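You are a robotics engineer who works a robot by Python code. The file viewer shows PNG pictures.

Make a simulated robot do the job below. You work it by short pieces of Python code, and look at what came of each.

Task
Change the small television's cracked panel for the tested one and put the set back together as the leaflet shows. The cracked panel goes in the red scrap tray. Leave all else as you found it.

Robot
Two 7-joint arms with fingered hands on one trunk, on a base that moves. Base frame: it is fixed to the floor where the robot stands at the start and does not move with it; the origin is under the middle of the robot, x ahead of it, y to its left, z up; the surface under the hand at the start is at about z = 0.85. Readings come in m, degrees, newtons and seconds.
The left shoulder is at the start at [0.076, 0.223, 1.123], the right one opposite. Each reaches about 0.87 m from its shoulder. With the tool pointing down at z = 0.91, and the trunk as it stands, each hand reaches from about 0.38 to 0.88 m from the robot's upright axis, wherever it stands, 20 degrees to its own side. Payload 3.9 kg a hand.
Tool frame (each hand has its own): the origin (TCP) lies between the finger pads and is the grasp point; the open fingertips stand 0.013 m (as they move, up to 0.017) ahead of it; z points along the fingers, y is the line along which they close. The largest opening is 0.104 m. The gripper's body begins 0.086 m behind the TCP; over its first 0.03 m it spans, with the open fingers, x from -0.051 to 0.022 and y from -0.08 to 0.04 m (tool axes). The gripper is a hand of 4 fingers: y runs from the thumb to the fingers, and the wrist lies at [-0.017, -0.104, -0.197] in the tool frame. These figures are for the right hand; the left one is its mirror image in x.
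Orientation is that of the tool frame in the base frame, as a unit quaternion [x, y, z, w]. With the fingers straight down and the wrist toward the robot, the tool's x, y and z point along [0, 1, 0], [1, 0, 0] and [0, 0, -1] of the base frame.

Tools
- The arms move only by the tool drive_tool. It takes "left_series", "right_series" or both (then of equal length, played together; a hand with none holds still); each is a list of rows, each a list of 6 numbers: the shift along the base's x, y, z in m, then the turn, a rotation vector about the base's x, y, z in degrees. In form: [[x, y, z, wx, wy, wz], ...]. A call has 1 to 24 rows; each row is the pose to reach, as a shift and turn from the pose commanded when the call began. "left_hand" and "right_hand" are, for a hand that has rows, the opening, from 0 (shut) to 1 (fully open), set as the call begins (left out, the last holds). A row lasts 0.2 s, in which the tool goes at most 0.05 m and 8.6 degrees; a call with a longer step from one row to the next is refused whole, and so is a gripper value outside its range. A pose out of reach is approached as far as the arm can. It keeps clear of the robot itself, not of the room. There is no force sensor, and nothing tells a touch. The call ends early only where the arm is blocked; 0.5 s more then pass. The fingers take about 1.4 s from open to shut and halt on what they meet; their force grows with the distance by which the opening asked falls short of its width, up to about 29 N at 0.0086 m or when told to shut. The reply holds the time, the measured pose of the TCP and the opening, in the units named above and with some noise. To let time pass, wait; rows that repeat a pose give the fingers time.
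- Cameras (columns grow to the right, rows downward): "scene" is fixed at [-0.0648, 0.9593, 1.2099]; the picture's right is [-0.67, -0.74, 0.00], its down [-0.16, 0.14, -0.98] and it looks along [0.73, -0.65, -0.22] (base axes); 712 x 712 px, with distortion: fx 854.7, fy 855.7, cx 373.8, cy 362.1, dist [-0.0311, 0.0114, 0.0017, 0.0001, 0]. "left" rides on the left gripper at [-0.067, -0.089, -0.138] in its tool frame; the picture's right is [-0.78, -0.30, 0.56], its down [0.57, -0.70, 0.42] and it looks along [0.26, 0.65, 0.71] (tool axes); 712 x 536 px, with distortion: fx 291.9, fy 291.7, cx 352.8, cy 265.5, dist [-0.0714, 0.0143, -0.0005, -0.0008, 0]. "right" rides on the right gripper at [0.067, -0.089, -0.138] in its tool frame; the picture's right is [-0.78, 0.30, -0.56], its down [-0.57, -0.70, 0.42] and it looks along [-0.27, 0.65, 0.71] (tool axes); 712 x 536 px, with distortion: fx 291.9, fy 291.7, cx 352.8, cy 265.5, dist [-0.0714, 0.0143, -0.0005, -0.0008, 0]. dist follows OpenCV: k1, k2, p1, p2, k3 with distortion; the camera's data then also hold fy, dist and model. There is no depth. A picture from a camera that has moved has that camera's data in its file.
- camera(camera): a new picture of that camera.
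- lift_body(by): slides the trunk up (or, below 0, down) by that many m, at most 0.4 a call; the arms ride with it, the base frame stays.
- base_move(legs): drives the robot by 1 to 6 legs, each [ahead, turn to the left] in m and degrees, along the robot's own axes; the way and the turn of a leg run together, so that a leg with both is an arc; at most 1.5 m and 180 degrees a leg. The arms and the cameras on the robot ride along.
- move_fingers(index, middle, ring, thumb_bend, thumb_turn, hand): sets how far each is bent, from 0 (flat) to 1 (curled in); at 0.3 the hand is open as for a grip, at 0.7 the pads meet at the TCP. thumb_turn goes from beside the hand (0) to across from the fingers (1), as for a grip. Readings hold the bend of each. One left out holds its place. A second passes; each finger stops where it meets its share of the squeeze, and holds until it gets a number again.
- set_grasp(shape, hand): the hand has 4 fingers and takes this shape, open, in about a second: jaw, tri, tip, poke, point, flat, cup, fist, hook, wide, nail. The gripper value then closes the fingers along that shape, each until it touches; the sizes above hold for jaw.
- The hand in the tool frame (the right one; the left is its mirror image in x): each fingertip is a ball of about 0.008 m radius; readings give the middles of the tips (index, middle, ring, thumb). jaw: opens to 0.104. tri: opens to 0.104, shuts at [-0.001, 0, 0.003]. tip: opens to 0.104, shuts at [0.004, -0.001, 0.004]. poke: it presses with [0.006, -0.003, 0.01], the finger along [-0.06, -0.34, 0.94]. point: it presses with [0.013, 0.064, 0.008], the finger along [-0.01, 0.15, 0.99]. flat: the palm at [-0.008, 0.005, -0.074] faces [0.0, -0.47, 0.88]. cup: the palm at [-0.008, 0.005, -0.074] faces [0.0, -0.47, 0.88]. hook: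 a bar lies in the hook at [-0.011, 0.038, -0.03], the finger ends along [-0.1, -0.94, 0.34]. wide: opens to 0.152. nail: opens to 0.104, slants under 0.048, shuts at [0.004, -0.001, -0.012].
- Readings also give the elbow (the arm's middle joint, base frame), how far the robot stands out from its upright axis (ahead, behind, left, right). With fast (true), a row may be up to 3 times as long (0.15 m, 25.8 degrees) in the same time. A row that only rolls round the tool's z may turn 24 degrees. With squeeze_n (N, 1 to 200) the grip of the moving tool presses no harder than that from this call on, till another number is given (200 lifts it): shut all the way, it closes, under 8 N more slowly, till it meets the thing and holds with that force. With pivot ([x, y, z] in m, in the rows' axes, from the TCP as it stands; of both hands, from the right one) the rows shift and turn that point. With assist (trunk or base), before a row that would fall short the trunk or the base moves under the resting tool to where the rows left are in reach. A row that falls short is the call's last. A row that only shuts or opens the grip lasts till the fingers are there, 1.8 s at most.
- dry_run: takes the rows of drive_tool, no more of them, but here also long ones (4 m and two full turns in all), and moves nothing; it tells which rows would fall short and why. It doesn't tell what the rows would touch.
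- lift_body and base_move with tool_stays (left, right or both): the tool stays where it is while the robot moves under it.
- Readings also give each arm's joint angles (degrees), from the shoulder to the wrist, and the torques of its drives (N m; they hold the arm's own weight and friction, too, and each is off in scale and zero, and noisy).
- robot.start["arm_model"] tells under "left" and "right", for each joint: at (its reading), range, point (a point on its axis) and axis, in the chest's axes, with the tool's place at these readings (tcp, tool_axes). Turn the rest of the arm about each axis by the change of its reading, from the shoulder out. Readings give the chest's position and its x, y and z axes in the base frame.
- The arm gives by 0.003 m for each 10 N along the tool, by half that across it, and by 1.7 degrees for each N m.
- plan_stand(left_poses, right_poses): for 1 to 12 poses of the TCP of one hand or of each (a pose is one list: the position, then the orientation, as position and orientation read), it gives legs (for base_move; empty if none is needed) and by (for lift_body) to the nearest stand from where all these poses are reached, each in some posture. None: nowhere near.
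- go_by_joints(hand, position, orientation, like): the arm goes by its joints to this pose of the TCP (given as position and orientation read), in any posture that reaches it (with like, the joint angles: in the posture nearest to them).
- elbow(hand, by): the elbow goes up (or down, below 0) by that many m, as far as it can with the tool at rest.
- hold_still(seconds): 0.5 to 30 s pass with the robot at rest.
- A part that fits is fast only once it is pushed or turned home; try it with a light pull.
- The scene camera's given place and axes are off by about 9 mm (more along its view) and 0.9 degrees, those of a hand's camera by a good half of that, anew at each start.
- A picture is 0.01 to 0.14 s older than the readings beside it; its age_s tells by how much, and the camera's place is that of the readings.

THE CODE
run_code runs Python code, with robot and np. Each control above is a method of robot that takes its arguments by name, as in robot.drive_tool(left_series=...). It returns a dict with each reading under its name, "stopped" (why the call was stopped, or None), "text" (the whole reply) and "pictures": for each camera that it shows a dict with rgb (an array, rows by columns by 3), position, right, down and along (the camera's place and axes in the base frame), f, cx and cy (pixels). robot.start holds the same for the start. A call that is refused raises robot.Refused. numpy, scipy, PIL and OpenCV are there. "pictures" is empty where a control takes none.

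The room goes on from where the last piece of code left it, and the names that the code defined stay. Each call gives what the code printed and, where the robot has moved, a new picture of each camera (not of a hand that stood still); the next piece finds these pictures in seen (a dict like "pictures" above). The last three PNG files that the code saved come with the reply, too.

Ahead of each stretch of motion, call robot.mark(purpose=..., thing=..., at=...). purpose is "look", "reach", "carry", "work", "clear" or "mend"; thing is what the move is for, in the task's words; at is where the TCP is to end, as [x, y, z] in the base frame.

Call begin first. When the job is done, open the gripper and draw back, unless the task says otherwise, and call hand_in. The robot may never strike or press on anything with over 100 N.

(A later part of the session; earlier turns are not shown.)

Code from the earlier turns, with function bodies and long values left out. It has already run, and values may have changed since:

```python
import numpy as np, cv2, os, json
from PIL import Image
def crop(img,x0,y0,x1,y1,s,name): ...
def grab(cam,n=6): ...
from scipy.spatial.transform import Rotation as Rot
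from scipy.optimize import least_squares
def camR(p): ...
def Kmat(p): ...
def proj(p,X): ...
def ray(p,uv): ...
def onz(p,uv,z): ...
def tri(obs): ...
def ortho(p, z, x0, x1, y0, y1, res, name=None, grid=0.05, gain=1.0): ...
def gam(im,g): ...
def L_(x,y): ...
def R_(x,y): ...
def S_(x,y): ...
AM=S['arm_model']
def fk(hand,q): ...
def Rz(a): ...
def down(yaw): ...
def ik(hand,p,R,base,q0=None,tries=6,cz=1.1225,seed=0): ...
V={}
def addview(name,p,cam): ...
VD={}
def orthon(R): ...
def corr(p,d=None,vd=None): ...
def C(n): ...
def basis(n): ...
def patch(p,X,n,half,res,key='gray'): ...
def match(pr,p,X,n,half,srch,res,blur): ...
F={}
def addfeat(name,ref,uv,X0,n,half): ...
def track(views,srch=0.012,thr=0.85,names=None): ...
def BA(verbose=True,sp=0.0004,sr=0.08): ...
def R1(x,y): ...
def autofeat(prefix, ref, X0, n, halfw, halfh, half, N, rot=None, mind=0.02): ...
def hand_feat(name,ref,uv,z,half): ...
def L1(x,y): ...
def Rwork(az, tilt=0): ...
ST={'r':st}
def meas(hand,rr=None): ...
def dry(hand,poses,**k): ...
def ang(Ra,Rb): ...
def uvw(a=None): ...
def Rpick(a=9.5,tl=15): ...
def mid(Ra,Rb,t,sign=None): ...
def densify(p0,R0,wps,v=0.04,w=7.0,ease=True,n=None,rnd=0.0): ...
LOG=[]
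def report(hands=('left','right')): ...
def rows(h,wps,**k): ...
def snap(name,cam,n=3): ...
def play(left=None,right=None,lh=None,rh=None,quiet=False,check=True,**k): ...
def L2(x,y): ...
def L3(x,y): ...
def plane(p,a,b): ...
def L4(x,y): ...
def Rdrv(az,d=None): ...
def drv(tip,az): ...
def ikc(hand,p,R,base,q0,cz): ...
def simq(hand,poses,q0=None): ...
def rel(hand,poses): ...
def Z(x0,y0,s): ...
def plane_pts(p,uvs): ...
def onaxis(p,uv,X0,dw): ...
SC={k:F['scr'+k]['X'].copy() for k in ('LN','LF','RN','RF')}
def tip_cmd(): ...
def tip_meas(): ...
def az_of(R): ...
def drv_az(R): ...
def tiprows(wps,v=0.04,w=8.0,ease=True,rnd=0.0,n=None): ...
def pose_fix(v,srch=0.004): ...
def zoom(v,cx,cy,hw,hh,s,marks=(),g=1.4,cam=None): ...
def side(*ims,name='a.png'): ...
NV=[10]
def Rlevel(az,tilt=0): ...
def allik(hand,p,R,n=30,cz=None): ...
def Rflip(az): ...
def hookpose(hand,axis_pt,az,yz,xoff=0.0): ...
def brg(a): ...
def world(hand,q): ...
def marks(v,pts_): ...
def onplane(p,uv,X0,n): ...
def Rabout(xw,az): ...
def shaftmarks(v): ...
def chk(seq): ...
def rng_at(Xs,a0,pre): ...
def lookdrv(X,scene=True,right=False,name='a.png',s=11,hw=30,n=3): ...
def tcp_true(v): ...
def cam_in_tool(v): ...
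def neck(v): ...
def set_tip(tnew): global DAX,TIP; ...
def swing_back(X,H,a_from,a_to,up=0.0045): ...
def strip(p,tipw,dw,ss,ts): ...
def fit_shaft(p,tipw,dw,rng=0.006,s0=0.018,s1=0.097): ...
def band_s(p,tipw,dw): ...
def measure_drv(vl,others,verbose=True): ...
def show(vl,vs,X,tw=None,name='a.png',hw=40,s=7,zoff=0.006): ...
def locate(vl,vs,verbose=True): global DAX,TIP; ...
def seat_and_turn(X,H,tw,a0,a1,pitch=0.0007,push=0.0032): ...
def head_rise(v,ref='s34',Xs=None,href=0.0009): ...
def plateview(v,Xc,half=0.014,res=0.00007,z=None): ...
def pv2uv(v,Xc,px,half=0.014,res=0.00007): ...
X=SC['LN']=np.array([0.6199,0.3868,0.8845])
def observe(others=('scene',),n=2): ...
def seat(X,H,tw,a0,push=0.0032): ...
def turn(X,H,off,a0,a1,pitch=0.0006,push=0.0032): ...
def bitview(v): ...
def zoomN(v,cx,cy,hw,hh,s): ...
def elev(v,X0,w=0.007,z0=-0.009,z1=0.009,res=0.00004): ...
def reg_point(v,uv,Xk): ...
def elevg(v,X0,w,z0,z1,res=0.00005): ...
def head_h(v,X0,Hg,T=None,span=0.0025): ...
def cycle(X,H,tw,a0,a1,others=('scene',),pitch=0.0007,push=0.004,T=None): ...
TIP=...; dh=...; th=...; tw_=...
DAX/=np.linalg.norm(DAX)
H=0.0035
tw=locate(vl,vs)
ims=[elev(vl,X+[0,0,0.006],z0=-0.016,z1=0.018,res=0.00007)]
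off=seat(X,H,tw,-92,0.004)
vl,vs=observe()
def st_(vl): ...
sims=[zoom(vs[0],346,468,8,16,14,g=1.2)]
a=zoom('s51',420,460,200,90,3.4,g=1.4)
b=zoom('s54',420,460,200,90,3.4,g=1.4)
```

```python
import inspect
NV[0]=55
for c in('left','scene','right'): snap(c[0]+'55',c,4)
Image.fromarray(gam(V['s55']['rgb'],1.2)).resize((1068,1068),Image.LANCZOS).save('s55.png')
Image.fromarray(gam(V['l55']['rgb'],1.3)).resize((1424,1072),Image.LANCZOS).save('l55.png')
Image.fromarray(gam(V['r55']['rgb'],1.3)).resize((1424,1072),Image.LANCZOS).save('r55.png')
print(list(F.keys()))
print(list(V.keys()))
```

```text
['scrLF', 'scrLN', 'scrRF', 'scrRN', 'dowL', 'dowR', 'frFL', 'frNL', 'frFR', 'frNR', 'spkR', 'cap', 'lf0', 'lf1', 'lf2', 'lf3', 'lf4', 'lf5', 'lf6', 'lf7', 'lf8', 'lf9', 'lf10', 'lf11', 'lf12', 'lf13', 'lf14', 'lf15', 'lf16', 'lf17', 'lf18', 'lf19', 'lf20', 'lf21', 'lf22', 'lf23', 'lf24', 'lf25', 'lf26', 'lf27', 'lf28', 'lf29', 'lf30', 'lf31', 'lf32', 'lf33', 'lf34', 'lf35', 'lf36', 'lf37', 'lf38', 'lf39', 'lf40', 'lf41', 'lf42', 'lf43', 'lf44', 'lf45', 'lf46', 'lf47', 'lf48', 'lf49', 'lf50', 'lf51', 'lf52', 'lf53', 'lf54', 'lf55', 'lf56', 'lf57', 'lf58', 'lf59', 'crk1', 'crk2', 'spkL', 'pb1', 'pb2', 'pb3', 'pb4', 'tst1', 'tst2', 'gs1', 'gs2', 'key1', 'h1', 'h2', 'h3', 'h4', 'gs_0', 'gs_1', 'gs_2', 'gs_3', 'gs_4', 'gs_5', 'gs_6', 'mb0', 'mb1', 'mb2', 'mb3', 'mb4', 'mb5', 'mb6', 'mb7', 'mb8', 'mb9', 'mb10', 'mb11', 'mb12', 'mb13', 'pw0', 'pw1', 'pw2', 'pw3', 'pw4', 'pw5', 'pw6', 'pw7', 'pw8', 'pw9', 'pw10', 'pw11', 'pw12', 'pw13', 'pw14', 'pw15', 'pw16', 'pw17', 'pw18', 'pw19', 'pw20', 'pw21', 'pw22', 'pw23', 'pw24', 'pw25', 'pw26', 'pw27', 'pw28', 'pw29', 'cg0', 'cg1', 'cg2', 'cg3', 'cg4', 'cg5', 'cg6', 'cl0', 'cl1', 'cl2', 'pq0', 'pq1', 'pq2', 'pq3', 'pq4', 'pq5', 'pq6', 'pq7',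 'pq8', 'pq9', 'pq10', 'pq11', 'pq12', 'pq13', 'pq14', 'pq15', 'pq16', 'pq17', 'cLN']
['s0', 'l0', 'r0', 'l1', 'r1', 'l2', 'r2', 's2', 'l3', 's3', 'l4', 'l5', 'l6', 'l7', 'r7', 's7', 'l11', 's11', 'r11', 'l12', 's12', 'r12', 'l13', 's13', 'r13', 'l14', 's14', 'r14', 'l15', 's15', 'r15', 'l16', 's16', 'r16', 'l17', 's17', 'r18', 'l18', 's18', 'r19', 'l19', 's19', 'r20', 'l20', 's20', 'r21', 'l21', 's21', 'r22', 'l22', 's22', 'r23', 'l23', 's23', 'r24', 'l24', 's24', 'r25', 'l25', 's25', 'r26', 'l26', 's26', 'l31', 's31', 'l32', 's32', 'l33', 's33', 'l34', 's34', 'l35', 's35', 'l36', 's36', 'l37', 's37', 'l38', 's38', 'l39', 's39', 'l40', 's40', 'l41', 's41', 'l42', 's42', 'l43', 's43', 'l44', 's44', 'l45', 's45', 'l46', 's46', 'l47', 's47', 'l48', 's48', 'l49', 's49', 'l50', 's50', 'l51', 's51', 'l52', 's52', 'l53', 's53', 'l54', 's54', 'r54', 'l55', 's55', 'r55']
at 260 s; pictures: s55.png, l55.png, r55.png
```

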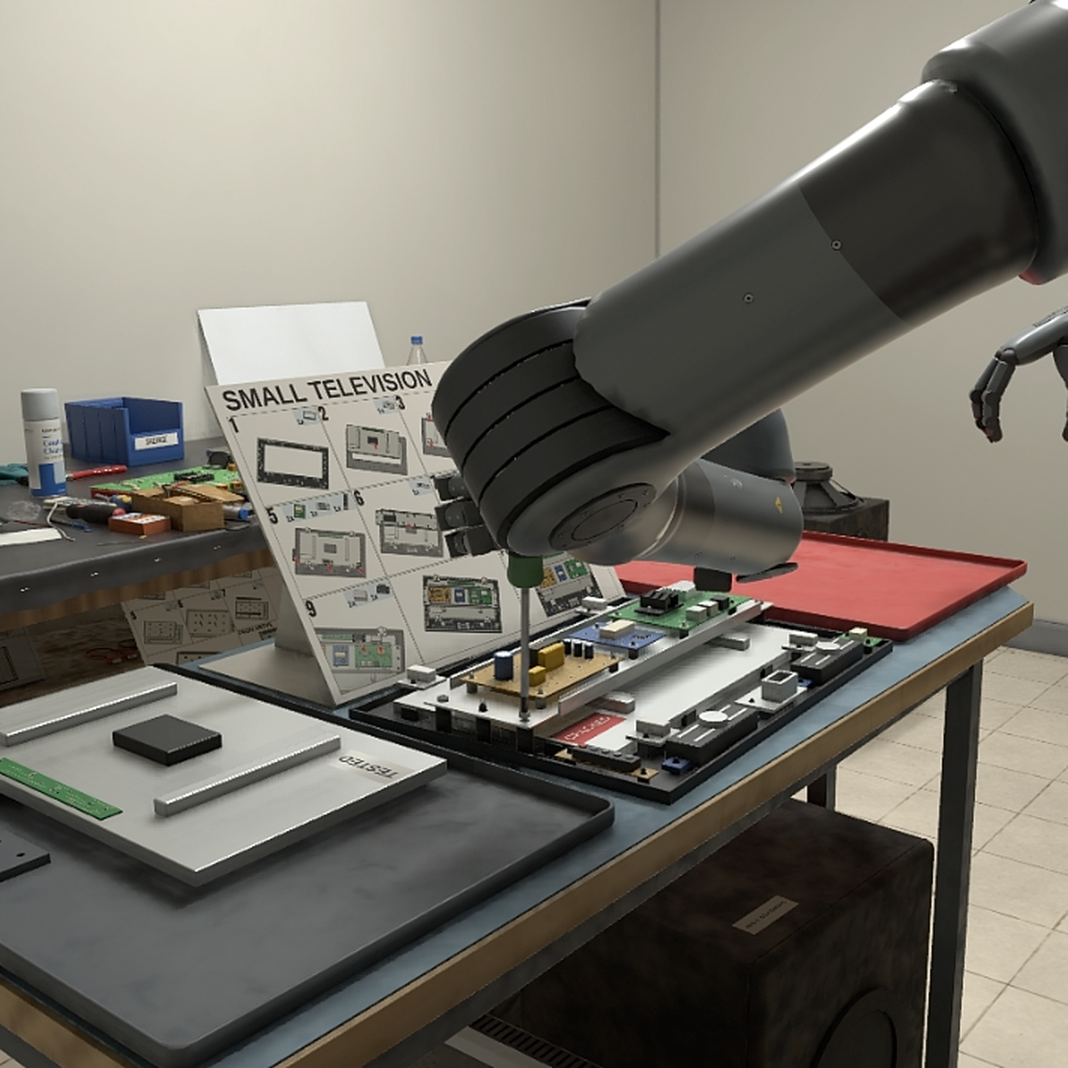

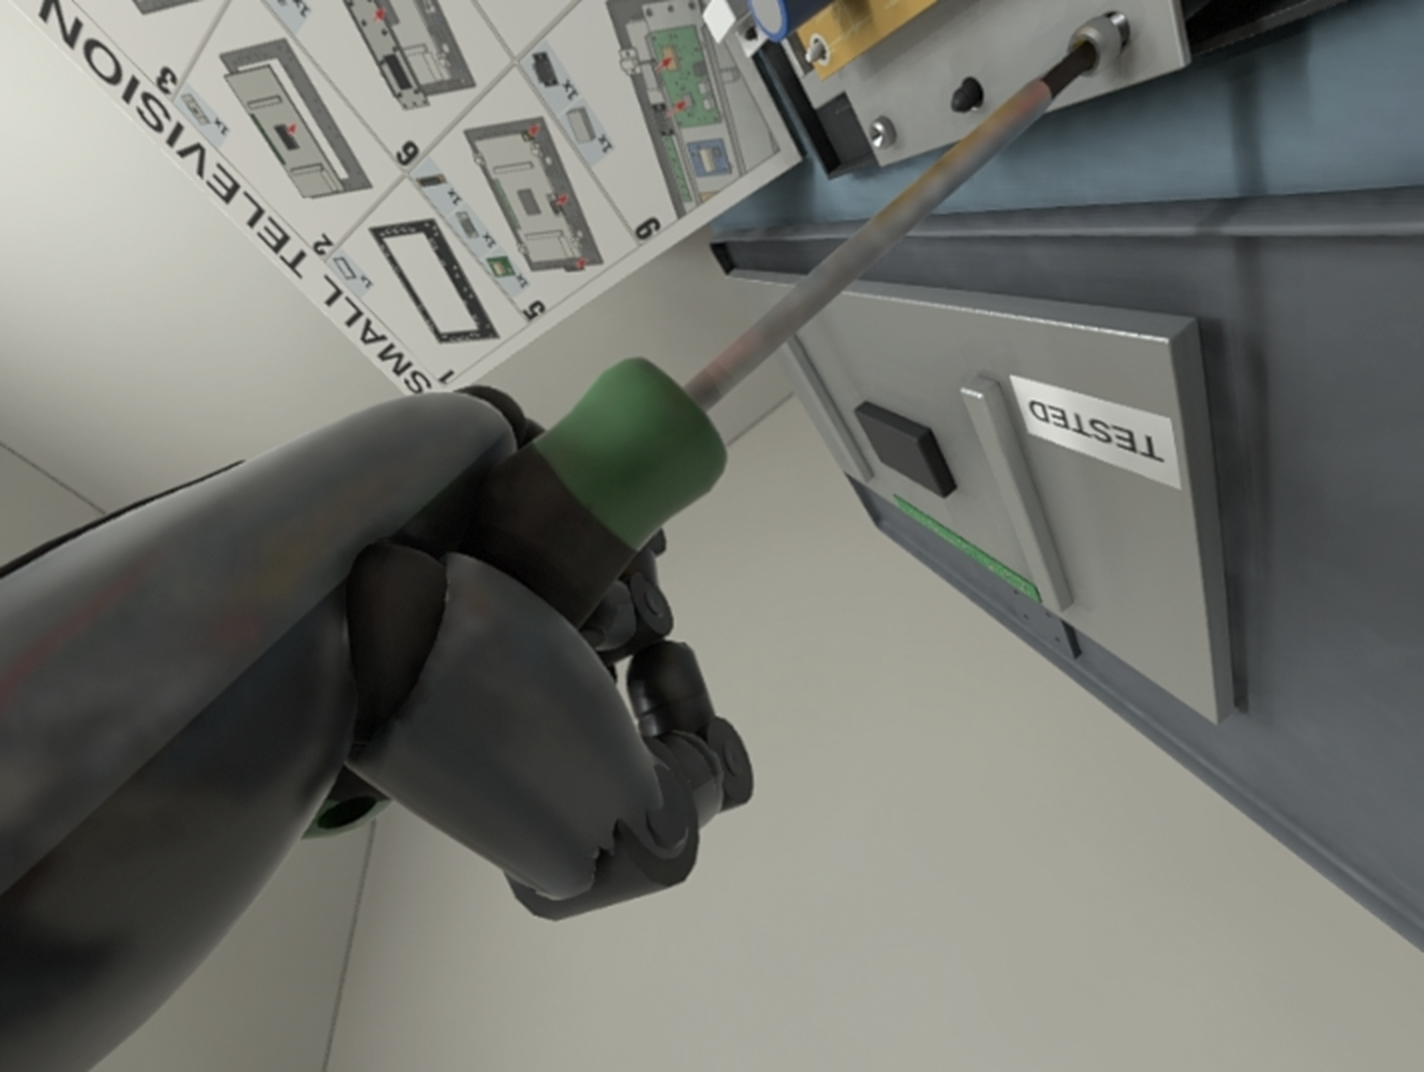

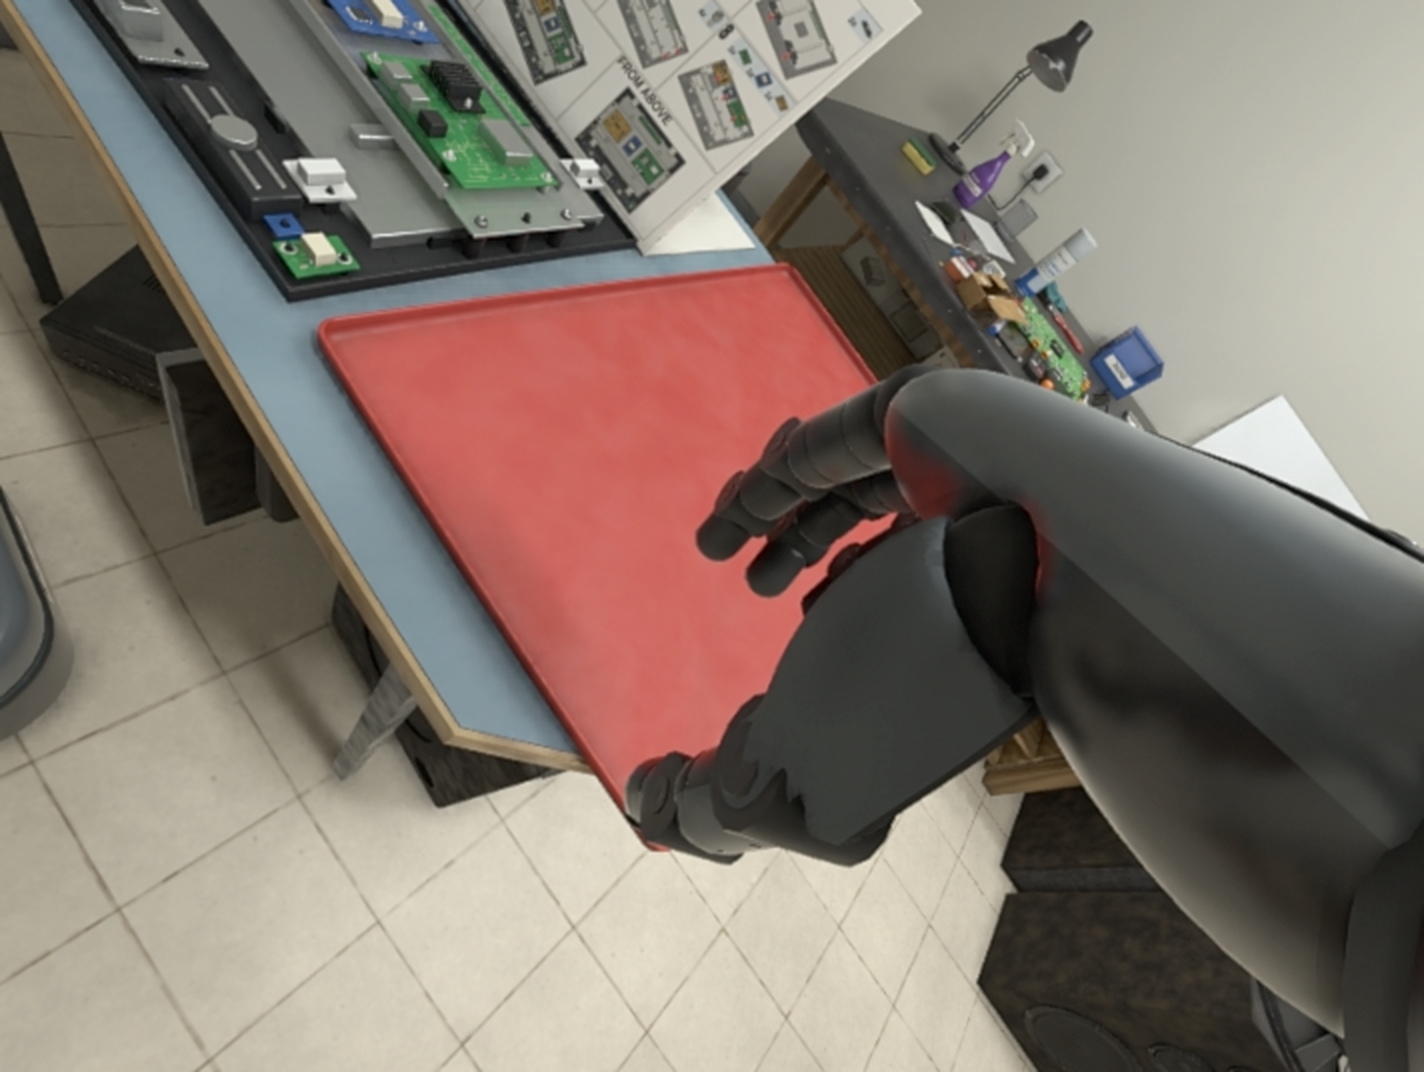

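```python
side(zoom('l55',550,25,36,26,14,g=1.3),zoom('s55',350,474,16,16,23,g=1.3),name='a.png')
ims=[]
for k in (34,40,44,48,50,51,52,53,54):
    ims.append(zoom('s%d'%k,350,476,13,15,12,g=1.3))
Image.fromarray(np.vstack([np.hstack(ims[:5]),np.hstack(ims[5:]+[np.zeros_like(ims[0])])])).save('b.png')
for t in LOG[-6:]: print(t[:600]); print()
print(AM['left']['range'])
```

```text
time_s: 240.5
left_position: [0.6701, 0.4343, 1.0376]
left_orientation: [0.725, 0.245, 0.563, -0.313]
left_width: 0.0584
left_shape: fingers
left_bend: [0.98, 1.0, 1.0, 0.36, 0.98]
left_fingertips: [[-0.0078, -0.008, -0.0528], [0.0115, -0.009, -0.0563], [0.0306, -0.007, -0.0612], [-0.0002, -0.0534, 0.0029]]
left_joint angles: [103.3, 55.5, -146.5, 124.6, -10.2, -80.4, 59.3]
left_joint torques: [13.51, 3.32, 4.63, -0.46, -0.76, -0.9, 0.12]
left_elbow: [0.4156, 0.56, 1.3862]
right_position: [0.6015, -0.3267, 1.0301]
right_orientation: [0.459, 0.888, 0.003, -0.003]
right_width: 0.0618
right_shape

time_s: 244.5
left_position: [0.6116, 0.321, 1.0366]
left_orientation: [-0.462, 0.609, -0.479, -0.432]
left_width: 0.0585
left_shape: fingers
left_bend: [0.98, 1.0, 1.0, 0.36, 0.98]
left_fingertips: [[-0.0078, -0.008, -0.0528], [0.0115, -0.009, -0.0563], [0.0298, -0.0077, -0.0611], [-0.0002, -0.0534, 0.0029]]
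left_joint angles: [93.2, 39.3, -129.4, 56.0, -165.0, -105.4, 134.1]
left_joint torques: [18.73, 5.82, 3.98, -3.86, 0.47, -0.66, 0.05]
left_elbow: [0.4597, 0.4995, 1.3274]
right_position: [0.6018, -0.3272, 1.0297]
right_orientation: [0.459, 0.888, 0.003, -0.003]
right_width: 0.0618
right_

time_s: 252.6
left_position: [0.6125, 0.3118, 1.035]
left_orientation: [-0.482, 0.582, -0.488, -0.436]
left_width: 0.0128
left_shape: fingers
left_bend: [0.98, 0.99, 0.99, 1.0, 1.0]
left_fingertips: [[-0.0079, -0.0058, -0.0546], [0.0109, -0.0068, -0.0548], [0.0301, -0.0091, -0.0603], [-0.0057, -0.0118, -0.0259]]
left_joint angles: [92.4, 39.8, -128.8, 56.8, -162.2, -104.2, 135.9]
left_joint torques: [18.58, 5.61, 4.09, -4.03, 0.46, -0.75, 0.06]
left_elbow: [0.4597, 0.5058, 1.3264]
right_position: [0.6017, -0.3269, 1.03]
right_orientation: [0.459, 0.888, 0.003, -0.003]
right_width: 0.0618
right

time_s: 253.7
left_position: [0.6112, 0.3118, 1.0313]
left_orientation: [-0.484, 0.586, -0.484, -0.433]
left_width: 0.0129
left_shape: fingers
left_bend: [0.98, 1.0, 1.0, 1.0, 1.0]
left_fingertips: [[-0.0079, -0.0058, -0.0546], [0.0109, -0.0067, -0.0561], [0.03, -0.0109, -0.0619], [-0.0057, -0.0118, -0.0259]]
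left_joint angles: [92.1, 39.3, -129.1, 56.6, -162.5, -103.8, 135.8]
left_joint torques: [14.16, 4.24, 1.39, -2.74, -0.61, 0.55, 0.07]
left_elbow: [0.4575, 0.5014, 1.3201]
right_position: [0.6018, -0.3277, 1.0297]
right_orientation: [0.459, 0.888, 0.003, -0.001]
right_width: 0.0618
right_

time_s: 256.8
left_position: [0.6945, 0.3804, 1.0291]
left_orientation: [0.751, -0.084, 0.654, -0.028]
left_width: 0.0122
left_shape: fingers
left_bend: [0.97, 0.98, 0.99, 1.0, 0.99]
left_fingertips: [[-0.0075, -0.0044, -0.0518], [0.0107, -0.0066, -0.0534], [0.0295, -0.0117, -0.0588], [-0.0057, -0.0118, -0.0259]]
left_joint angles: [82.5, 77.9, -118.2, 103.7, -101.6, -33.1, 98.2]
left_joint torques: [10.0, 4.84, 4.8, -0.39, 1.22, 0.04, 0.42]
left_elbow: [0.3324, 0.6475, 1.3408]
right_position: [0.6018, -0.3273, 1.0294]
right_orientation: [0.459, 0.888, 0.003, -0.002]
right_width: 0.0618
right_

time_s: 259.9
left_position: [0.6261, 0.4565, 1.0298]
left_orientation: [0.611, 0.447, 0.448, -0.475]
left_width: 0.0118
left_shape: fingers
left_bend: [0.97, 0.98, 1.0, 1.0, 0.98]
left_fingertips: [[-0.0075, -0.0044, -0.0518], [0.0106, -0.0084, -0.0528], [0.0309, -0.0008, -0.0624], [-0.0071, -0.0129, -0.0268]]
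left_joint angles: [42.0, 48.1, -77.1, 111.8, -17.4, -111.0, 18.5]
left_joint torques: [12.23, 5.41, 9.04, 0.4, -1.22, -1.38, 1.6]
left_elbow: [0.3507, 0.5872, 1.1408]
right_position: [0.6005, -0.3283, 1.0306]
right_orientation: [0.461, 0.888, 0.004, -0.001]
right_width: 0.0618
right_sh

[[-66.0, 170.0], [-23.0, 147.0], [-147.0, 147.0], [2.0, 144.0], [-164.0, 164.0], [-115.0, 115.0], [-172.0, 172.0]]
at 260 s; pictures: a.png, b.png
```

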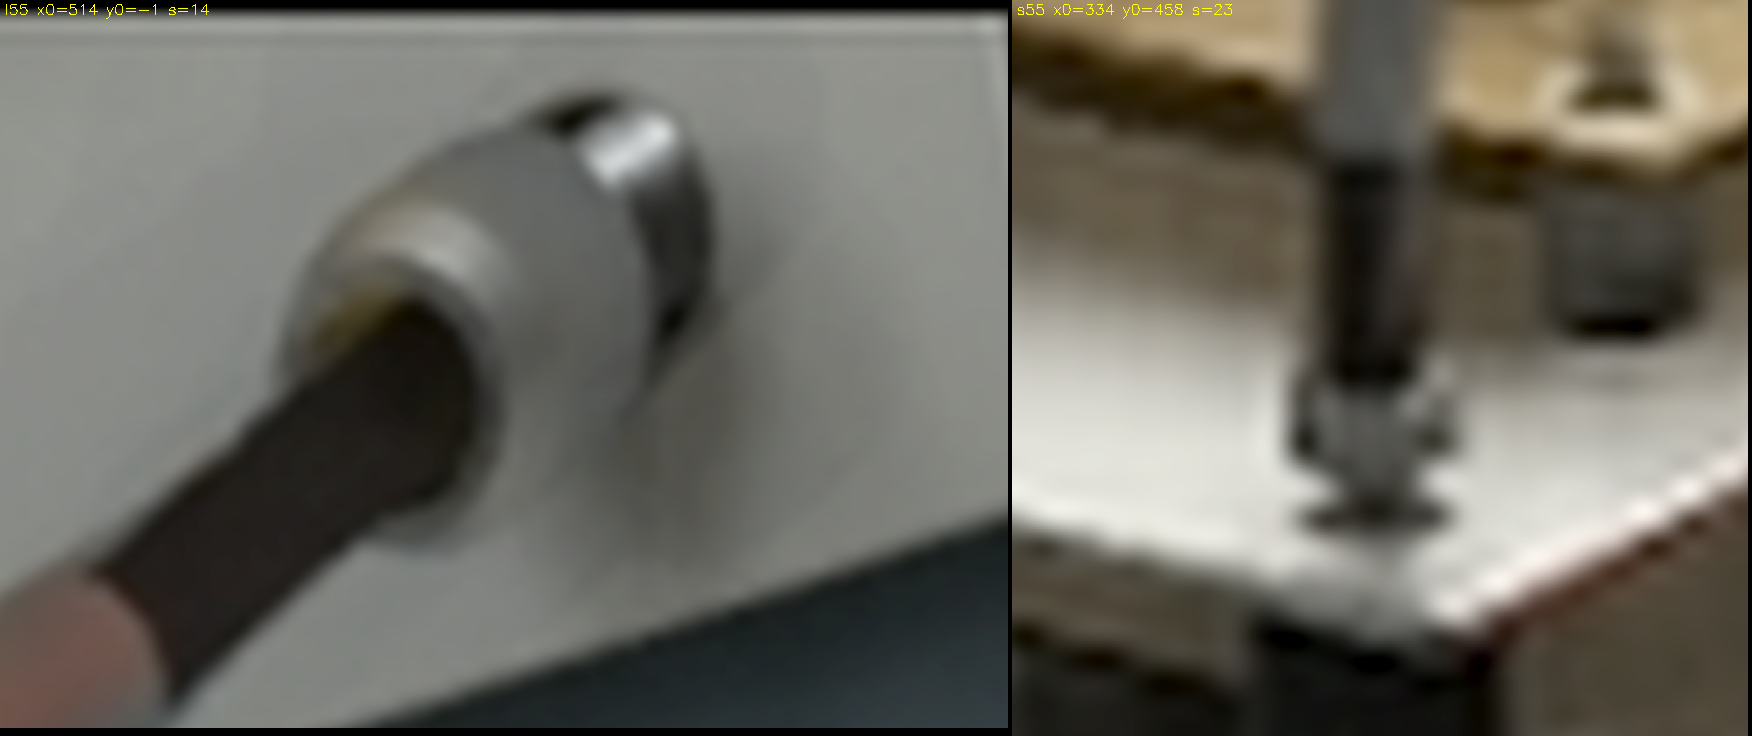

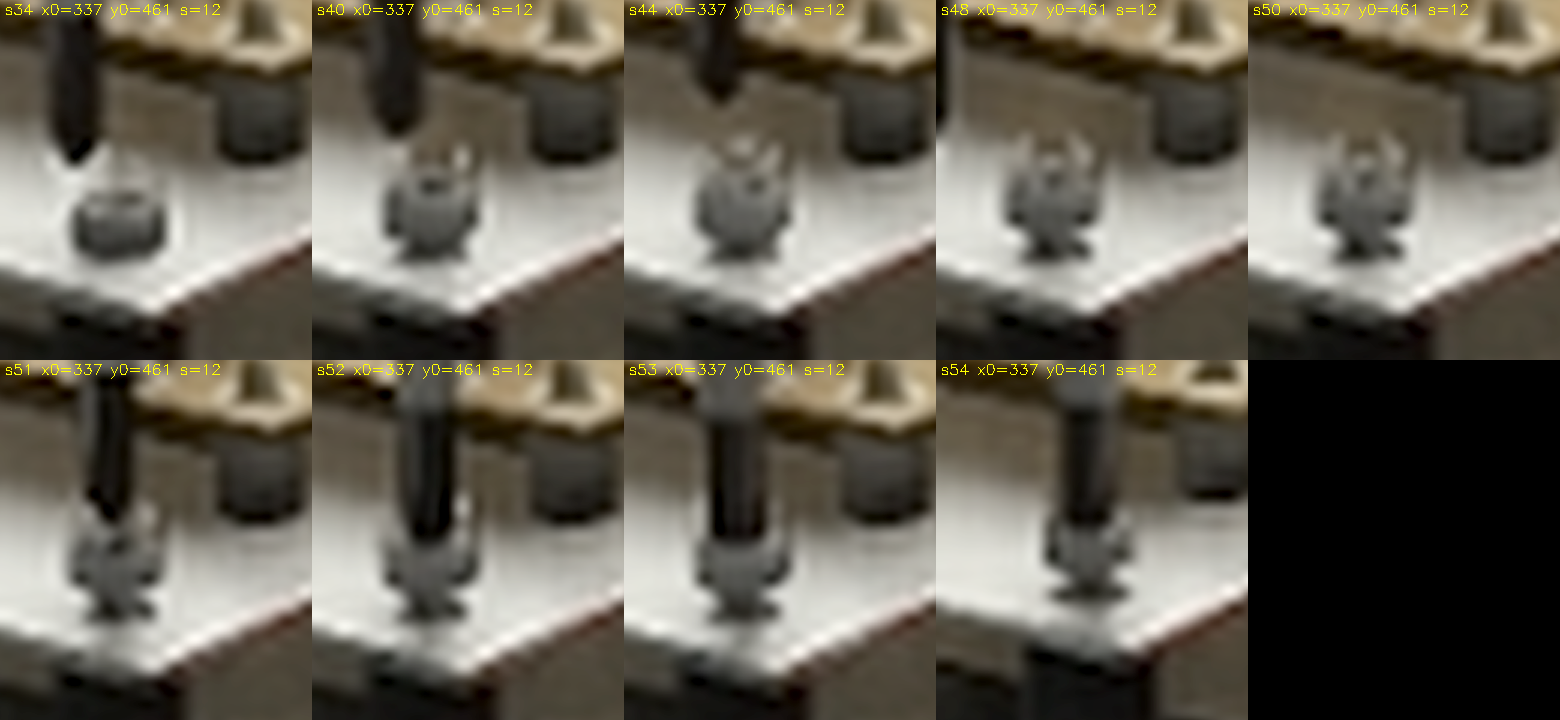

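```python
import json
def parse(t):
    d={}
    for ln in t.split('\n'):
        if ': ' in ln:
            k,v=ln.split(': ',1)
            try: d[k]=json.loads(v)
            except Exception: d[k]=v
    return d
PL=[parse(t) for t in LOG]
for i,d in enumerate(PL):
    if 'left_position' not in d: continue
    p=np.array(d['left_position']);R=Rot.from_quat(d['left_orientation']).as_matrix()
    print(i,d['time_s'],'tipz %.4f'%(p+R@TIP)[2],'az %.0f'%drv_az(R),d['left_joint torques'])
```

```text
0 10.4 tipz 1.1353 az 7 [13.63, 10.33, 8.96, 1.14, -1.33, 0.35, 0.03]
1 12.2 tipz 1.0442 az -0 [18.72, 8.62, 5.6, 2.39, -1.52, 0.2, 0.03]
2 14.2 tipz 0.9604 az -11 [18.48, 8.57, 4.55, 2.28, -1.48, 0.16, 0.1]
3 15.5 tipz 0.9606 az -11 [18.89, 8.79, 4.66, 2.69, -1.43, 0.08, 0.06]
4 23.0 tipz 0.9517 az 40 [10.21, 4.62, 7.21, 3.34, -1.39, -0.42, 0.1]
5 26.5 tipz 0.9162 az -65 [16.12, 2.92, 6.1, -2.94, 0.82, -0.65, 0.08]
6 27.2 tipz 0.9144 az -62 [16.21, 3.42, 5.96, -2.74, 0.8, -0.67, 0.09]
7 28.1 tipz 0.9118 az -59 [13.78, 2.62, 4.06, -2.44, 0.02, 0.2, 0.14]
8 29.7 tipz 0.9107 az -30 [10.35, 0.99, 4.88, -1.37, 0.39, -0.07, 0.12]
9 34.3 tipz 0.9093 az 120 [14.69, 4.6, 5.14, -2.21, -0.56, -0.48, 0.21]
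10 39.6 tipz 0.9148 az -60 [16.13, 2.84, 5.68, -2.92, 0.74, -0.7, 0.08]
11 41.0 tipz 1.0186 az -59 [13.25, -1.76, 6.64, -3.93, 0.83, -0.66, 0.0]
12 48.6 tipz 1.0182 az -59 [13.29, -1.78, 6.4, -3.83, 0.76, -0.61, 0.05]
13 49.9 tipz 1.0181 az -59 [13.65, -1.28, 6.4, -3.77, 0.75, -0.58, 0.06]
14 51.8 tipz 1.0181 az -59 [13.77, -1.12, 6.2, -3.54, 0.71, -0.69, 0.1]
15 53.4 tipz 1.0183 az -59 [13.35, -1.32, 6.08, -3.59, 0.62, -0.49, 0.12]
16 55.5 tipz 0.9737 az -60 [15.29, 3.33, 6.01, -2.8, 0.94, -0.56, 0.07]
17 57.4 tipz 0.9735 az -60 [15.77, 3.38, 5.81, -2.97, 0.87, -0.61, 0.1]
18 61.9 tipz 0.9735 az -60 [15.86, 3.49, 5.76, -2.93, 0.8, -0.61, 0.09]
19 64.4 tipz 0.9733 az -60 [16.11, 3.33, 6.13, -3.14, 0.98, -0.67, 0.07]
20 69.3 tipz 0.9735 az -60 [16.42, 3.86, 6.05, -3.02, 0.97, -0.73, 0.08]
21 71.5 tipz 0.8983 az -96 [18.84, 5.27, 3.08, -4.17, 0.18, -0.69, 0.03]
22 72.5 tipz 0.8928 az -95 [17.55, 4.12, 2.58, -4.47, -0.07, -0.37, 0.08]
23 76.5 tipz 0.8922 az 41 [11.37, 4.1, 6.0, 1.56, -0.75, -0.64, -0.08]
24 80.2 tipz 0.8931 az 174 [17.79, 5.17, 2.99, -3.89, -0.54, -0.64, 0.02]
25 84.3 tipz 0.9015 az 45 [12.7, 3.34, 5.82, 0.21, -0.91, -0.72, 0.1]
26 88.3 tipz 0.8985 az -95 [19.72, 5.52, 3.81, -4.48, 0.29, -0.71, 0.11]
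27 92.5 tipz 0.8940 az 24 [11.4, 3.95, 6.04, 1.53, -0.14, -0.51, 0.04]
28 96.7 tipz 0.8924 az 174 [18.35, 5.57, 2.66, -4.81, -0.99, -1.17, 0.13]
29 100.7 tipz 0.9023 az 45 [12.92, 3.43, 5.76, 0.1, -0.88, -0.73, 0.12]
30 104.7 tipz 0.8986 az -95 [19.05, 5.5, 3.62, -4.3, 0.32, -0.67, 0.13]
31 109.0 tipz 0.8930 az 24 [10.72, 4.68, 6.0, 1.67, -0.17, -0.37, 0.14]
32 113.2 tipz 0.8927 az 174 [17.09, 5.96, 2.7, -4.08, -0.78, -0.38, 0.26]
33 117.4 tipz 0.9013 az 45 [13.46, 3.6, 5.97, 0.05, -0.8, -0.75, 0.11]
34 121.5 tipz 0.8994 az -96 [18.78, 5.13, 3.9, -4.4, 0.26, -0.71, 0.09]
35 125.6 tipz 0.8921 az 24 [10.99, 3.87, 6.13, 1.34, -0.16, -0.5, 0.14]
36 129.8 tipz 0.8934 az 174 [18.52, 6.34, 2.61, -4.31, -0.75, -0.74, 0.2]
37 134.0 tipz 0.9006 az 45 [13.65, 3.49, 5.81, 0.07, -0.79, -0.74, 0.13]
38 138.1 tipz 0.8996 az -96 [18.5, 4.5, 4.08, -4.65, 0.4, -0.79, 0.12]
39 142.4 tipz 0.8929 az 24 [11.77, 4.81, 7.3, 1.16, -0.44, -0.96, -0.07]
40 146.5 tipz 0.8932 az 174 [17.73, 5.34, 2.61, -4.32, -0.69, -1.24, -0.02]
41 150.7 tipz 0.8991 az 45 [13.04, 2.64, 5.85, -0.04, -0.7, -0.77, 0.09]
42 155.0 tipz 0.8989 az -96 [18.34, 5.23, 3.85, -4.05, 0.36, -0.68, 0.09]
43 159.4 tipz 0.8916 az 24 [11.83, 3.87, 6.21, 1.48, -0.21, -0.56, 0.05]
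44 163.7 tipz 0.8923 az 174 [17.97, 6.24, 2.26, -4.4, -0.59, -0.67, 0.12]
45 167.9 tipz 0.9014 az 44 [13.43, 3.01, 5.6, -0.01, -0.67, -0.77, 0.09]
46 172.0 tipz 0.8978 az -96 [18.57, 5.16, 3.9, -4.06, 0.43, -0.68, 0.1]
47 173.3 tipz 0.8915 az -96 [17.03, 4.21, 2.7, -3.55, -0.07, -0.07, 0.05]
48 177.1 tipz 0.8912 az 40 [9.88, 3.41, 5.15, 1.59, -0.25, -0.11, 0.12]
49 181.0 tipz 0.8898 az 174 [17.57, 5.39, 1.85, -4.63, -0.83, -0.93, 0.11]
50 182.4 tipz 0.9055 az 174 [18.15, 6.54, 1.64, -4.62, -0.79, -1.12, 0.07]
51 186.4 tipz 0.9053 az 38 [13.54, 3.28, 6.03, 0.09, -0.56, -0.77, 0.08]
52 190.3 tipz 0.9011 az -96 [18.44, 5.14, 4.05, -4.28, 0.38, -0.67, 0.11]
53 194.7 tipz 0.8909 az 24 [10.72, 3.83, 5.8, 1.76, -0.13, -0.44, 0.07]
54 199.0 tipz 0.8912 az 174 [17.72, 5.97, 1.84, -4.99, -0.86, -1.04, 0.04]
55 203.7 tipz 0.8980 az 47 [13.27, 3.33, 5.2, -0.19, -0.86, -0.82, 0.1]
56 208.3 tipz 0.8969 az -95 [18.69, 4.69, 4.13, -4.4, 0.34, -0.7, 0.06]
57 213.0 tipz 0.8892 az 24 [10.43, 4.69, 5.31, 0.93, -0.04, -0.16, 0.06]
58 217.4 tipz 0.8875 az 175 [16.53, 5.75, 1.3, -4.01, -0.47, 0.03, 0.14]
59 222.1 tipz 0.8981 az 47 [13.69, 2.51, 5.08, -0.24, -0.64, -0.97, 0.07]
60 226.9 tipz 0.8977 az -95 [19.23, 4.55, 3.79, -4.09, 0.42, -0.67, 0.03]
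61 231.3 tipz 0.8883 az 16 [10.14, 4.82, 5.58, 1.22, -0.01, -0.46, 0.07]
62 236.0 tipz 0.8889 az 175 [17.56, 5.94, 0.81, -4.32, -0.49, -0.39, 0.03]
63 240.5 tipz 0.8968 az 47 [13.51, 3.32, 4.63, -0.46, -0.76, -0.9, 0.12]
64 244.5 tipz 0.8957 az -95 [18.73, 5.82, 3.98, -3.86, 0.47, -0.66, 0.05]
65 252.6 tipz 0.8919 az -92 [18.58, 5.61, 4.09, -4.03, 0.46, -0.75, 0.06]
66 253.7 tipz 0.8892 az -92 [14.16, 4.24, 1.39, -2.74, -0.61, 0.55, 0.07]
67 256.8 tipz 0.8860 az -4 [10.0, 4.84, 4.8, -0.39, 1.22, 0.04, 0.42]
68 259.9 tipz 0.8872 az 83 [12.23, 5.41, 9.04, 0.4, -1.22, -1.38, 1.6]
at 260 s; pictures: none, as the robot has not moved
```

```python
def frames(hand,q):
    m=AM[hand]; R=np.eye(3); t=np.zeros(3); out=[]
    for i in range(7):
        a=np.array(m['axis'][i]);a=a/np.linalg.norm(a); p=np.array(m['point'][i])
        P=R@p+t; A=R@a
        Ri=Rot.from_rotvec(a*np.radians(q[i]-m['at'][i])).as_matrix()
        t=t+R@(p-Ri@p); R=R@Ri; out.append((P,A,R.copy()))
    return out,R@np.array(m['tcp'])+t,R@np.array(m['tool_axes']).T
def greg(hand,q):
    fr,pt,Rt=frames(hand,q); Y=np.zeros((7,28)); g=np.array([0,0,9.81])
    for i in range(7):
        Pi,_,Ri=fr[i]
        for j in range(i+1):
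            Pj,Aj,_=fr[j]; w=np.cross(g,Aj)
            Y[j,4*i]=w@(Pi-Pj); Y[j,4*i+1:4*i+4]=w@Ri
    return Y
for i in range(7): print(np.round(AM['left']['point'][i],3),np.round(AM['left']['axis'][i],2))
print(np.array(AM['left']['tool_axes'])@np.array(AM['left']['axis'][6]))
free=[0,1,2,4,5,10,11,12,13,16,17,21,25,26,29,30,33,34,37,38,41,42,45,46,50,51,52,55,56,59,60,63,64,65]
Ys=np.array([greg('left',PL[i]['left_joint angles']) for i in free]); Ts=np.array([PL[i]['left_joint torques'] for i in free])
sg=np.array([.5,.5,.35,.25,.1,.08,.03])
def resg(x):
    th,s_,b=x[:28],x[28:35],x[35:42]
    return np.r_[(((Ys@th)*(1+s_)+b-Ts)/sg).ravel(),(th-th0)/thS,s_/0.05,b/(sg*1.5)]
th0=np.zeros(28); th0[0::4]=[.7,.7,.7,.7,.5,.4,.8]; thS=np.tile([.6,.1,.1,.1],7)
sol=least_squares(resg,np.r_[th0,np.zeros(14)]); GX=sol.x
print(np.round(GX[:28].reshape(7,4),3),np.round(GX[28:],2)); print('rms',np.round(np.sqrt((((Ys@GX[:28])*(1+GX[28:35])+GX[35:]-Ts)**2).mean(0)),2))
def wrench(d,pt_tool=None,hand='left',pure=True):
    q=d[hand+'_joint angles']; te=(np.array(d[hand+'_joint torques'])-GX[35:])/(1+GX[28:35])-greg(hand,q)@GX[:28]
    fr,pt,Rt=frames(hand,q); X_=pt+Rt@(TIP if pt_tool is None else pt_tool)
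    J=np.array([np.r_[np.cross(A,X_-P),A] for P,A,_ in fr])
    cols=[0,1,2,5]
    W=np.linalg.lstsq(J[:,cols]/sg[:,None],-te/sg,rcond=None); res_=(-te-J[:,cols]@W[0])/sg
    Rb=Rz(d['robot x, y, heading'][2]); return Rb@W[0][:3],W[0][3],np.linalg.norm(res_)
for i in range(21,len(PL)):
    Fw,Mz,e=wrench(PL[i]); R=Rot.from_quat(PL[i]['left_orientation']).as_matrix()
    print(i,'az %4.0f'%drv_az(R),'F',np.round(Fw,1),'Mz %.2f'%Mz,'res %.1f'%e,'free' if i in free else '')
```

```text
[0.07  0.153 0.   ] [ 0.   -0.96 -0.3 ]
[0.075 0.223 0.001] [ 0.96 -0.08  0.26]
[ 0.083  0.309 -0.002] [-0.09 -1.    0.03]
[0.122 0.509 0.014] [ 0.74 -0.09 -0.67]
[0.195 0.492 0.099] [-0.58  0.41 -0.7 ]
[0.35  0.454 0.277] [-0.33 -0.91 -0.25]
[0.384 0.454 0.233] [-0.6 -0.   0.8]
[-2.0140000e-05 -6.0182014e-01 -7.9866020e-01]
[[ 7.000e-01 -6.000e-03  0.000e+00 -1.000e-03]
 [ 7.000e-01  5.000e-03  4.500e-02 -2.900e-02]
 [ 8.420e-01  4.000e-03  4.500e-02 -2.000e-03]
 [ 1.174e+00  4.000e-03  2.100e-02  1.000e-03]
 [ 9.760e-01 -6.000e-03 -1.800e-02 -1.300e-02]
 [ 7.830e-01  7.000e-03 -2.000e-02 -2.500e-02]
 [ 1.231e+00  1.800e-02 -1.000e-03 -1.700e-02]] [ 0.01 -0.01  0.   -0.02  0.02  0.   -0.   -0.25 -0.09  0.12  0.02 -0.05
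  0.05  0.05]
rms [0.35 0.39 0.18 0.15 0.07 0.06 0.03]
21 az  -96 F [-0.2 -0.2  0.7] Mz 0.11 res 1.7 free
22 az  -95 F [-0.5 -0.8  3.1] Mz 0.04 res 1.8 
23 az   41 F [ 1.4 -1.   0.2] Mz -0.05 res 2.0 
24 az  174 F [-0.3  0.6  1.9] Mz 0.01 res 1.1 
25 az   45 F [-0.3  0.1  0.6] Mz 0.04 res 1.3 free
26 az  -95 F [-0.2 -0.3 -1.1] Mz -0.04 res 1.7 free
27 az   24 F [ 1.8 -0.8  0.4] Mz -0.10 res 2.8 
28 az  174 F [-0.4 -0.3 -1.3] Mz 0.14 res 2.0 
29 az   45 F [-0.6  0.2  1. ] Mz 0.03 res 1.2 free
30 az  -95 F [-0.  -0.2 -0.2] Mz -0.07 res 1.3 free
31 az   24 F [ 2.3 -0.5  0.6] Mz -0.15 res 0.5 
32 az  174 F [-1.3 -0.2  3.7] Mz -0.03 res 1.2 
33 az   45 F [-0.3  0.1  0.3] Mz -0.02 res 1.2 free
34 az  -96 F [-0.1 -0.2 -0. ] Mz 0.02 res 1.0 free
35 az   24 F [0.5 0.1 2.3] Mz -0.12 res 1.8 
36 az  174 F [-0.9  0.1  0.8] Mz -0.08 res 1.4 
37 az   45 F [-0.3  0.2  0.3] Mz -0.03 res 1.5 free
38 az  -96 F [ 0.1 -0.1 -0.6] Mz -0.03 res 2.0 free
39 az   24 F [ 0.4 -1.1 -1.5] Mz -0.06 res 2.2 
40 az  174 F [ 0.6 -0.  -0.7] Mz 0.11 res 1.8 
41 az   45 F [-0.2 -0.   0.7] Mz -0.02 res 1.0 free
42 az  -96 F [0.1 0.  0.5] Mz -0.01 res 0.8 free
43 az   24 F [ 1.5 -0.6  0.1] Mz -0.05 res 2.6 
44 az  174 F [-0.6  0.5  1.4] Mz -0.10 res 1.1 
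45 az   44 F [ 0.3 -0.   0.1] Mz -0.05 res 0.8 free
46 az  -96 F [0.1 0.1 0.3] Mz -0.04 res 0.6 free
47 az  -96 F [-0.6 -0.2  5.7] Mz 0.02 res 1.8 
48 az   40 F [1.  0.2 5. ] Mz -0.06 res 1.5 
49 az  174 F [-0.3 -0.2  0.8] Mz 0.10 res 1.5 
50 az  174 F [ 0.1 -0.1 -0.4] Mz 0.04 res 0.8 free
51 az   38 F [ 0.5 -0.1 -0.5] Mz -0.07 res 1.5 free
52 az  -96 F [ 0.  -0.   0.2] Mz -0.05 res 0.9 free
53 az   24 F [ 2.3 -0.7  0.6] Mz -0.10 res 2.5 
54 az  174 F [-0.2  0.2 -0.4] Mz 0.13 res 2.3 
55 az   47 F [-0.2  0.1  0.4] Mz 0.05 res 1.3 free
56 az  -95 F [-0.3 -0.2 -0.1] Mz 0.04 res 1.1 free
57 az   24 F [ 0.7 -0.3  4.4] Mz -0.03 res 1.8 
58 az  175 F [-1.   0.4  6. ] Mz -0.03 res 2.0 
59 az   47 F [ 0.6 -0.1 -0.8] Mz -0.07 res 1.4 free
60 az  -95 F [-0.2  0.2  0.3] Mz 0.03 res 1.4 free
61 az   16 F [ 1.2 -0.5  2.3] Mz -0.03 res 1.8 
62 az  175 F [-0.5  0.7  3.2] Mz -0.01 res 2.1 
63 az   47 F [-0.4  0.2  0.5] Mz 0.02 res 1.2 free
64 az  -95 F [-0.1  0.2  0.2] Mz -0.01 res 1.6 free
65 az  -92 F [-0.2 -0.2 -0.3] Mz 0.06 res 1.0 free
66 az  -92 F [-0.1 -0.6 11.7] Mz -0.04 res 1.9 
67 az   -4 F [1.2 0.1 5. ] Mz -1.10 res 1.9 
68 az   83 F [-8.1  0.5  5.9] Mz -2.21 res 1.0
at 260 s; pictures: none, as the robot has not moved
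```

```python
import time
def is_tv(k): return k.startswith(('scr','dow','fr','spk','cap','crk','pb','key','mb','pw','cg','cl','pq','cLN'))
TVC=np.array([0.67,0.2,0.0]); TVM=np.array([3.0,0.008,0.0])
def tv(X,M=None):
    M=TVM if M is None else M; return (np.array(X,float)-TVC)@Rz(M[0]).T+TVC+[M[1],M[2],0]
def untv(X,M=None):
    M=TVM if M is None else M; return (np.array(X,float)-TVC-[M[1],M[2],0])@Rz(M[0])+TVC
def toOld(p,M=None):
    M=TVM if M is None else M; q=dict(p); q['position']=untv(p['position'],M)
    for k in('right','down','along'): q[k]=Rz(M[0]).T@p[k]
    return q
OBS={}; CREF={}; GONE=set()
def track2(v,srch=0.004,thr=0.85,sel=None):
    p=C(v); po=toOld(p); out={}
    for k,f in F.items():
        if not f['auto'] or len(f['obs'])<2 or k in GONE or (sel and not sel(k)): continue
        if f['ref'] not in CREF: CREF[f['ref']]=C(f['ref'])
        pr=CREF[f['ref']]; d=ray(pr,f['obs'][f['ref']])[0]; X_=pr['position']+d*((f['X']-pr['position'])@f['n'])/(d@f['n'])
        pp=po if is_tv(k) else p
        if (X_-pp['position'])@pp['along']<0.05: continue
        m=match(pr,pp,X_,f['n'],f['half'],srch,0.0005,0.0008)
        if m is not None and m[1]>thr: out[k]=m[0]
    OBS[v]=out; return out
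def fX(k,M=None): return tv(F[k]['X'],M) if is_tv(k) else F[k]['X']
def fit_all(views,fit_tv=True,srch=0.004,verbose=True):
    global TVM
    for v in views: track2(v,srch)
    hv=[v for v in views if V[v]['cam']!='scene']; sig=np.r_[[0.0007]*3,[np.radians(0.12)]*3]
    def res(x):
        M=x[:3] if fit_tv else TVM; out=[]
        for v in views:
            if not OBS[v]: continue
            vd=x[3+6*hv.index(v):9+6*hv.index(v)] if v in hv else None
            out.append(((proj(corr(V[v],None,vd),np.array([fX(k,M) for k in OBS[v]]))-np.array(list(OBS[v].values())))/0.2).ravel())
        return np.concatenate(out+[x[3:]/np.tile(sig,len(hv)),(x[:3]-TVM)/[3,0.02,0.02]])
    s_=least_squares(res,np.r_[TVM,np.zeros(6*len(hv))],loss='soft_l1',x_scale=np.r_[0.1,0.001,0.001,np.tile(sig,len(hv))])
    if fit_tv: TVM=s_.x[:3]
    for i,v in enumerate(hv): VD[v]=s_.x[3+6*i:9+6*i]
    if verbose:
        for v in views:
            if not OBS[v]: print(v,'no features'); continue
            e=np.linalg.norm(proj(C(v),np.array([fX(k) for k in OBS[v]]))-np.array(list(OBS[v].values())),axis=1); t_=np.array([is_tv(k) for k in OBS[v]])
            print(v,'tv',t_.sum(),'med %.2f'%(np.median(e[t_]) if t_.any() else 0),'static',(~t_).sum(),'med %.2f'%(np.median(e[~t_]) if (~t_).any() else 0),(np.round(VD[v][:3]*1e3,1),np.round(np.degrees(VD[v][3:]),2)) if v in VD else '')
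        print('TVM',np.round(TVM,4))
fit_all(['s55','r55','l55'],srch=0.012); fit_all(['s55','r55','l55'],srch=0.004)
print(SC); print({k:np.round(tv(v),4) for k,v in SC.items()}); print('tipcmd',tip_cmd(),'meas',tip_meas())
side(zoom('l53',170,405,45,35,8),zoom('l55',170,405,45,35,8),name='a.png')
```

```text
s55 tv 30 med 0.85 static 39 med 0.15 
r55 tv 10 med 0.88 static 16 med 0.03 (array([-0.2, -0.2, -0.8]), array([ 0.07,  0.12, -0.01]))
l55 tv 2 med 0.73 static 25 med 0.10 (array([-0.7,  0.5,  0.9]), array([-0.15, -0.04,  0.1 ]))
TVM [ 2.6426  0.0096 -0.0029]
s55 tv 22 med 0.63 static 39 med 0.15 
r55 tv 10 med 0.79 static 16 med 0.06 (array([ 0.1, -0.9, -0.8]), array([ 0.12,  0.16, -0.02]))
l55 tv 2 med 0.78 static 25 med 0.08 (array([-0.9,  0.4,  0.9]), array([-0.14, -0.06,  0.09]))
TVM [ 2.6222  0.0097 -0.003 ]
{'LN': array([0.6199, 0.3868, 0.8845]), 'LF': array([0.6986223 , 0.40139871, 0.88389127]), 'RN': array([0.69032508, 0.00268781, 0.88313421]), 'RF': array([0.76796822, 0.01737652, 0.88402425])}
{'LN': array([0.6211, 0.3813, 0.8845]), 'LF': array([0.6991, 0.3995, 0.8839]), 'RN': array([7.090e-01, 8.000e-04, 8.831e-01]), 'RF': array([0.7859, 0.019 , 0.884 ])}
tipcmd [0.6199 0.3868 0.8844] meas [0.60673887 0.38326037 0.88720532]
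at 260 s; pictures: a.png
```

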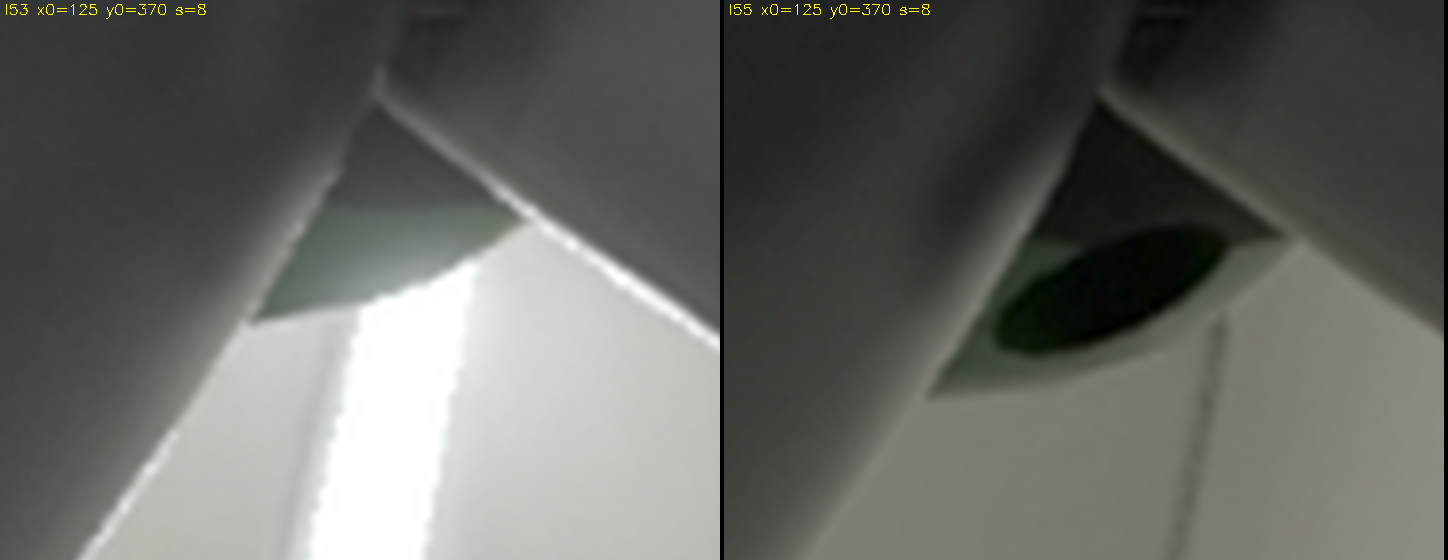

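```python
def fit6(views,sel=is_tv):
    ks={v:[k for k in OBS[v] if sel(k)] for v in views}
    def X6(X_,x): return (tv(X_)-[0.67,0.2,0.87])@Rot.from_rotvec(np.radians(x[3:])).as_matrix().T+[0.67,0.2,0.87]+x[:3]*1e-3
    def res(x): return np.concatenate([((proj(C(v),X6(np.array([F[k]['X'] for k in ks[v]]),x))-np.array([OBS[v][k] for k in ks[v]]))/0.2).ravel() for v in views if ks[v]])
    s_=least_squares(res,np.zeros(6),loss='soft_l1'); print('mm',np.round(s_.x[:3],2),'deg',np.round(s_.x[3:],2),'med',np.median(np.abs(s_.fun))*0.2)
    for v in views:
        print(v,{k:np.round(proj(C(v),X6(F[k]['X'],s_.x))-OBS[v][k],1).tolist() for k in ks[v]})
    return s_.x
x6=fit6(['s55','r55','l55'])
vl='l55'
for k,a in (('s53',None),('s55',None)): pass
side(zoom('s53',330,490,130,60,4),name='a.png'); side(zoom('s55',330,490,130,60,4),name='b.png')
side(zoom('r55',290,100,70,50,8),name='c.png')
```

```text
mm [0.04 0.04 0.01] deg [ 0.03 -0.13  0.01] med 0.39357448802331874
s55 {'mb3': [0.6, 0.1], 'mb4': [0.1, -0.0], 'mb5': [-1.2, -0.0], 'mb6': [-0.4, -0.1], 'mb9': [0.4, 0.2], 'mb12': [-0.7, 0.4], 'pw1': [0.8, 0.3], 'pw4': [-0.2, 0.2], 'pw7': [1.5, 0.5], 'pw16': [0.1, 0.1], 'pw21': [-0.6, -0.6], 'pw24': [0.2, -0.4], 'pw25': [0.1, -0.0], 'pw26': [-0.9, -0.9], 'pw27': [-1.3, -0.1], 'cg5': [-1.4, 0.1], 'cl0': [0.2, -0.0], 'pq0': [0.5, 0.3], 'pq1': [0.8, 0.3], 'pq3': [-0.4, -0.1], 'pq9': [-2.2, -0.3], 'cLN': [-0.1, 0.0]}
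r55 {'mb1': [0.3, 0.6], 'mb2': [0.4, -1.2], 'mb3': [-0.7, -0.5], 'mb4': [-0.5, -0.5], 'mb5': [0.8, 0.5], 'mb6': [-0.7, -1.4], 'mb8': [-0.7, -0.2], 'mb9': [0.6, 0.3], 'mb11': [-0.1, 1.1], 'mb12': [0.3, -0.4]}
l55 {'pw27': [-0.1, -1.3], 'cLN': [0.0, 0.1]}
at 260 s; pictures: a.png, b.png, c.png
```

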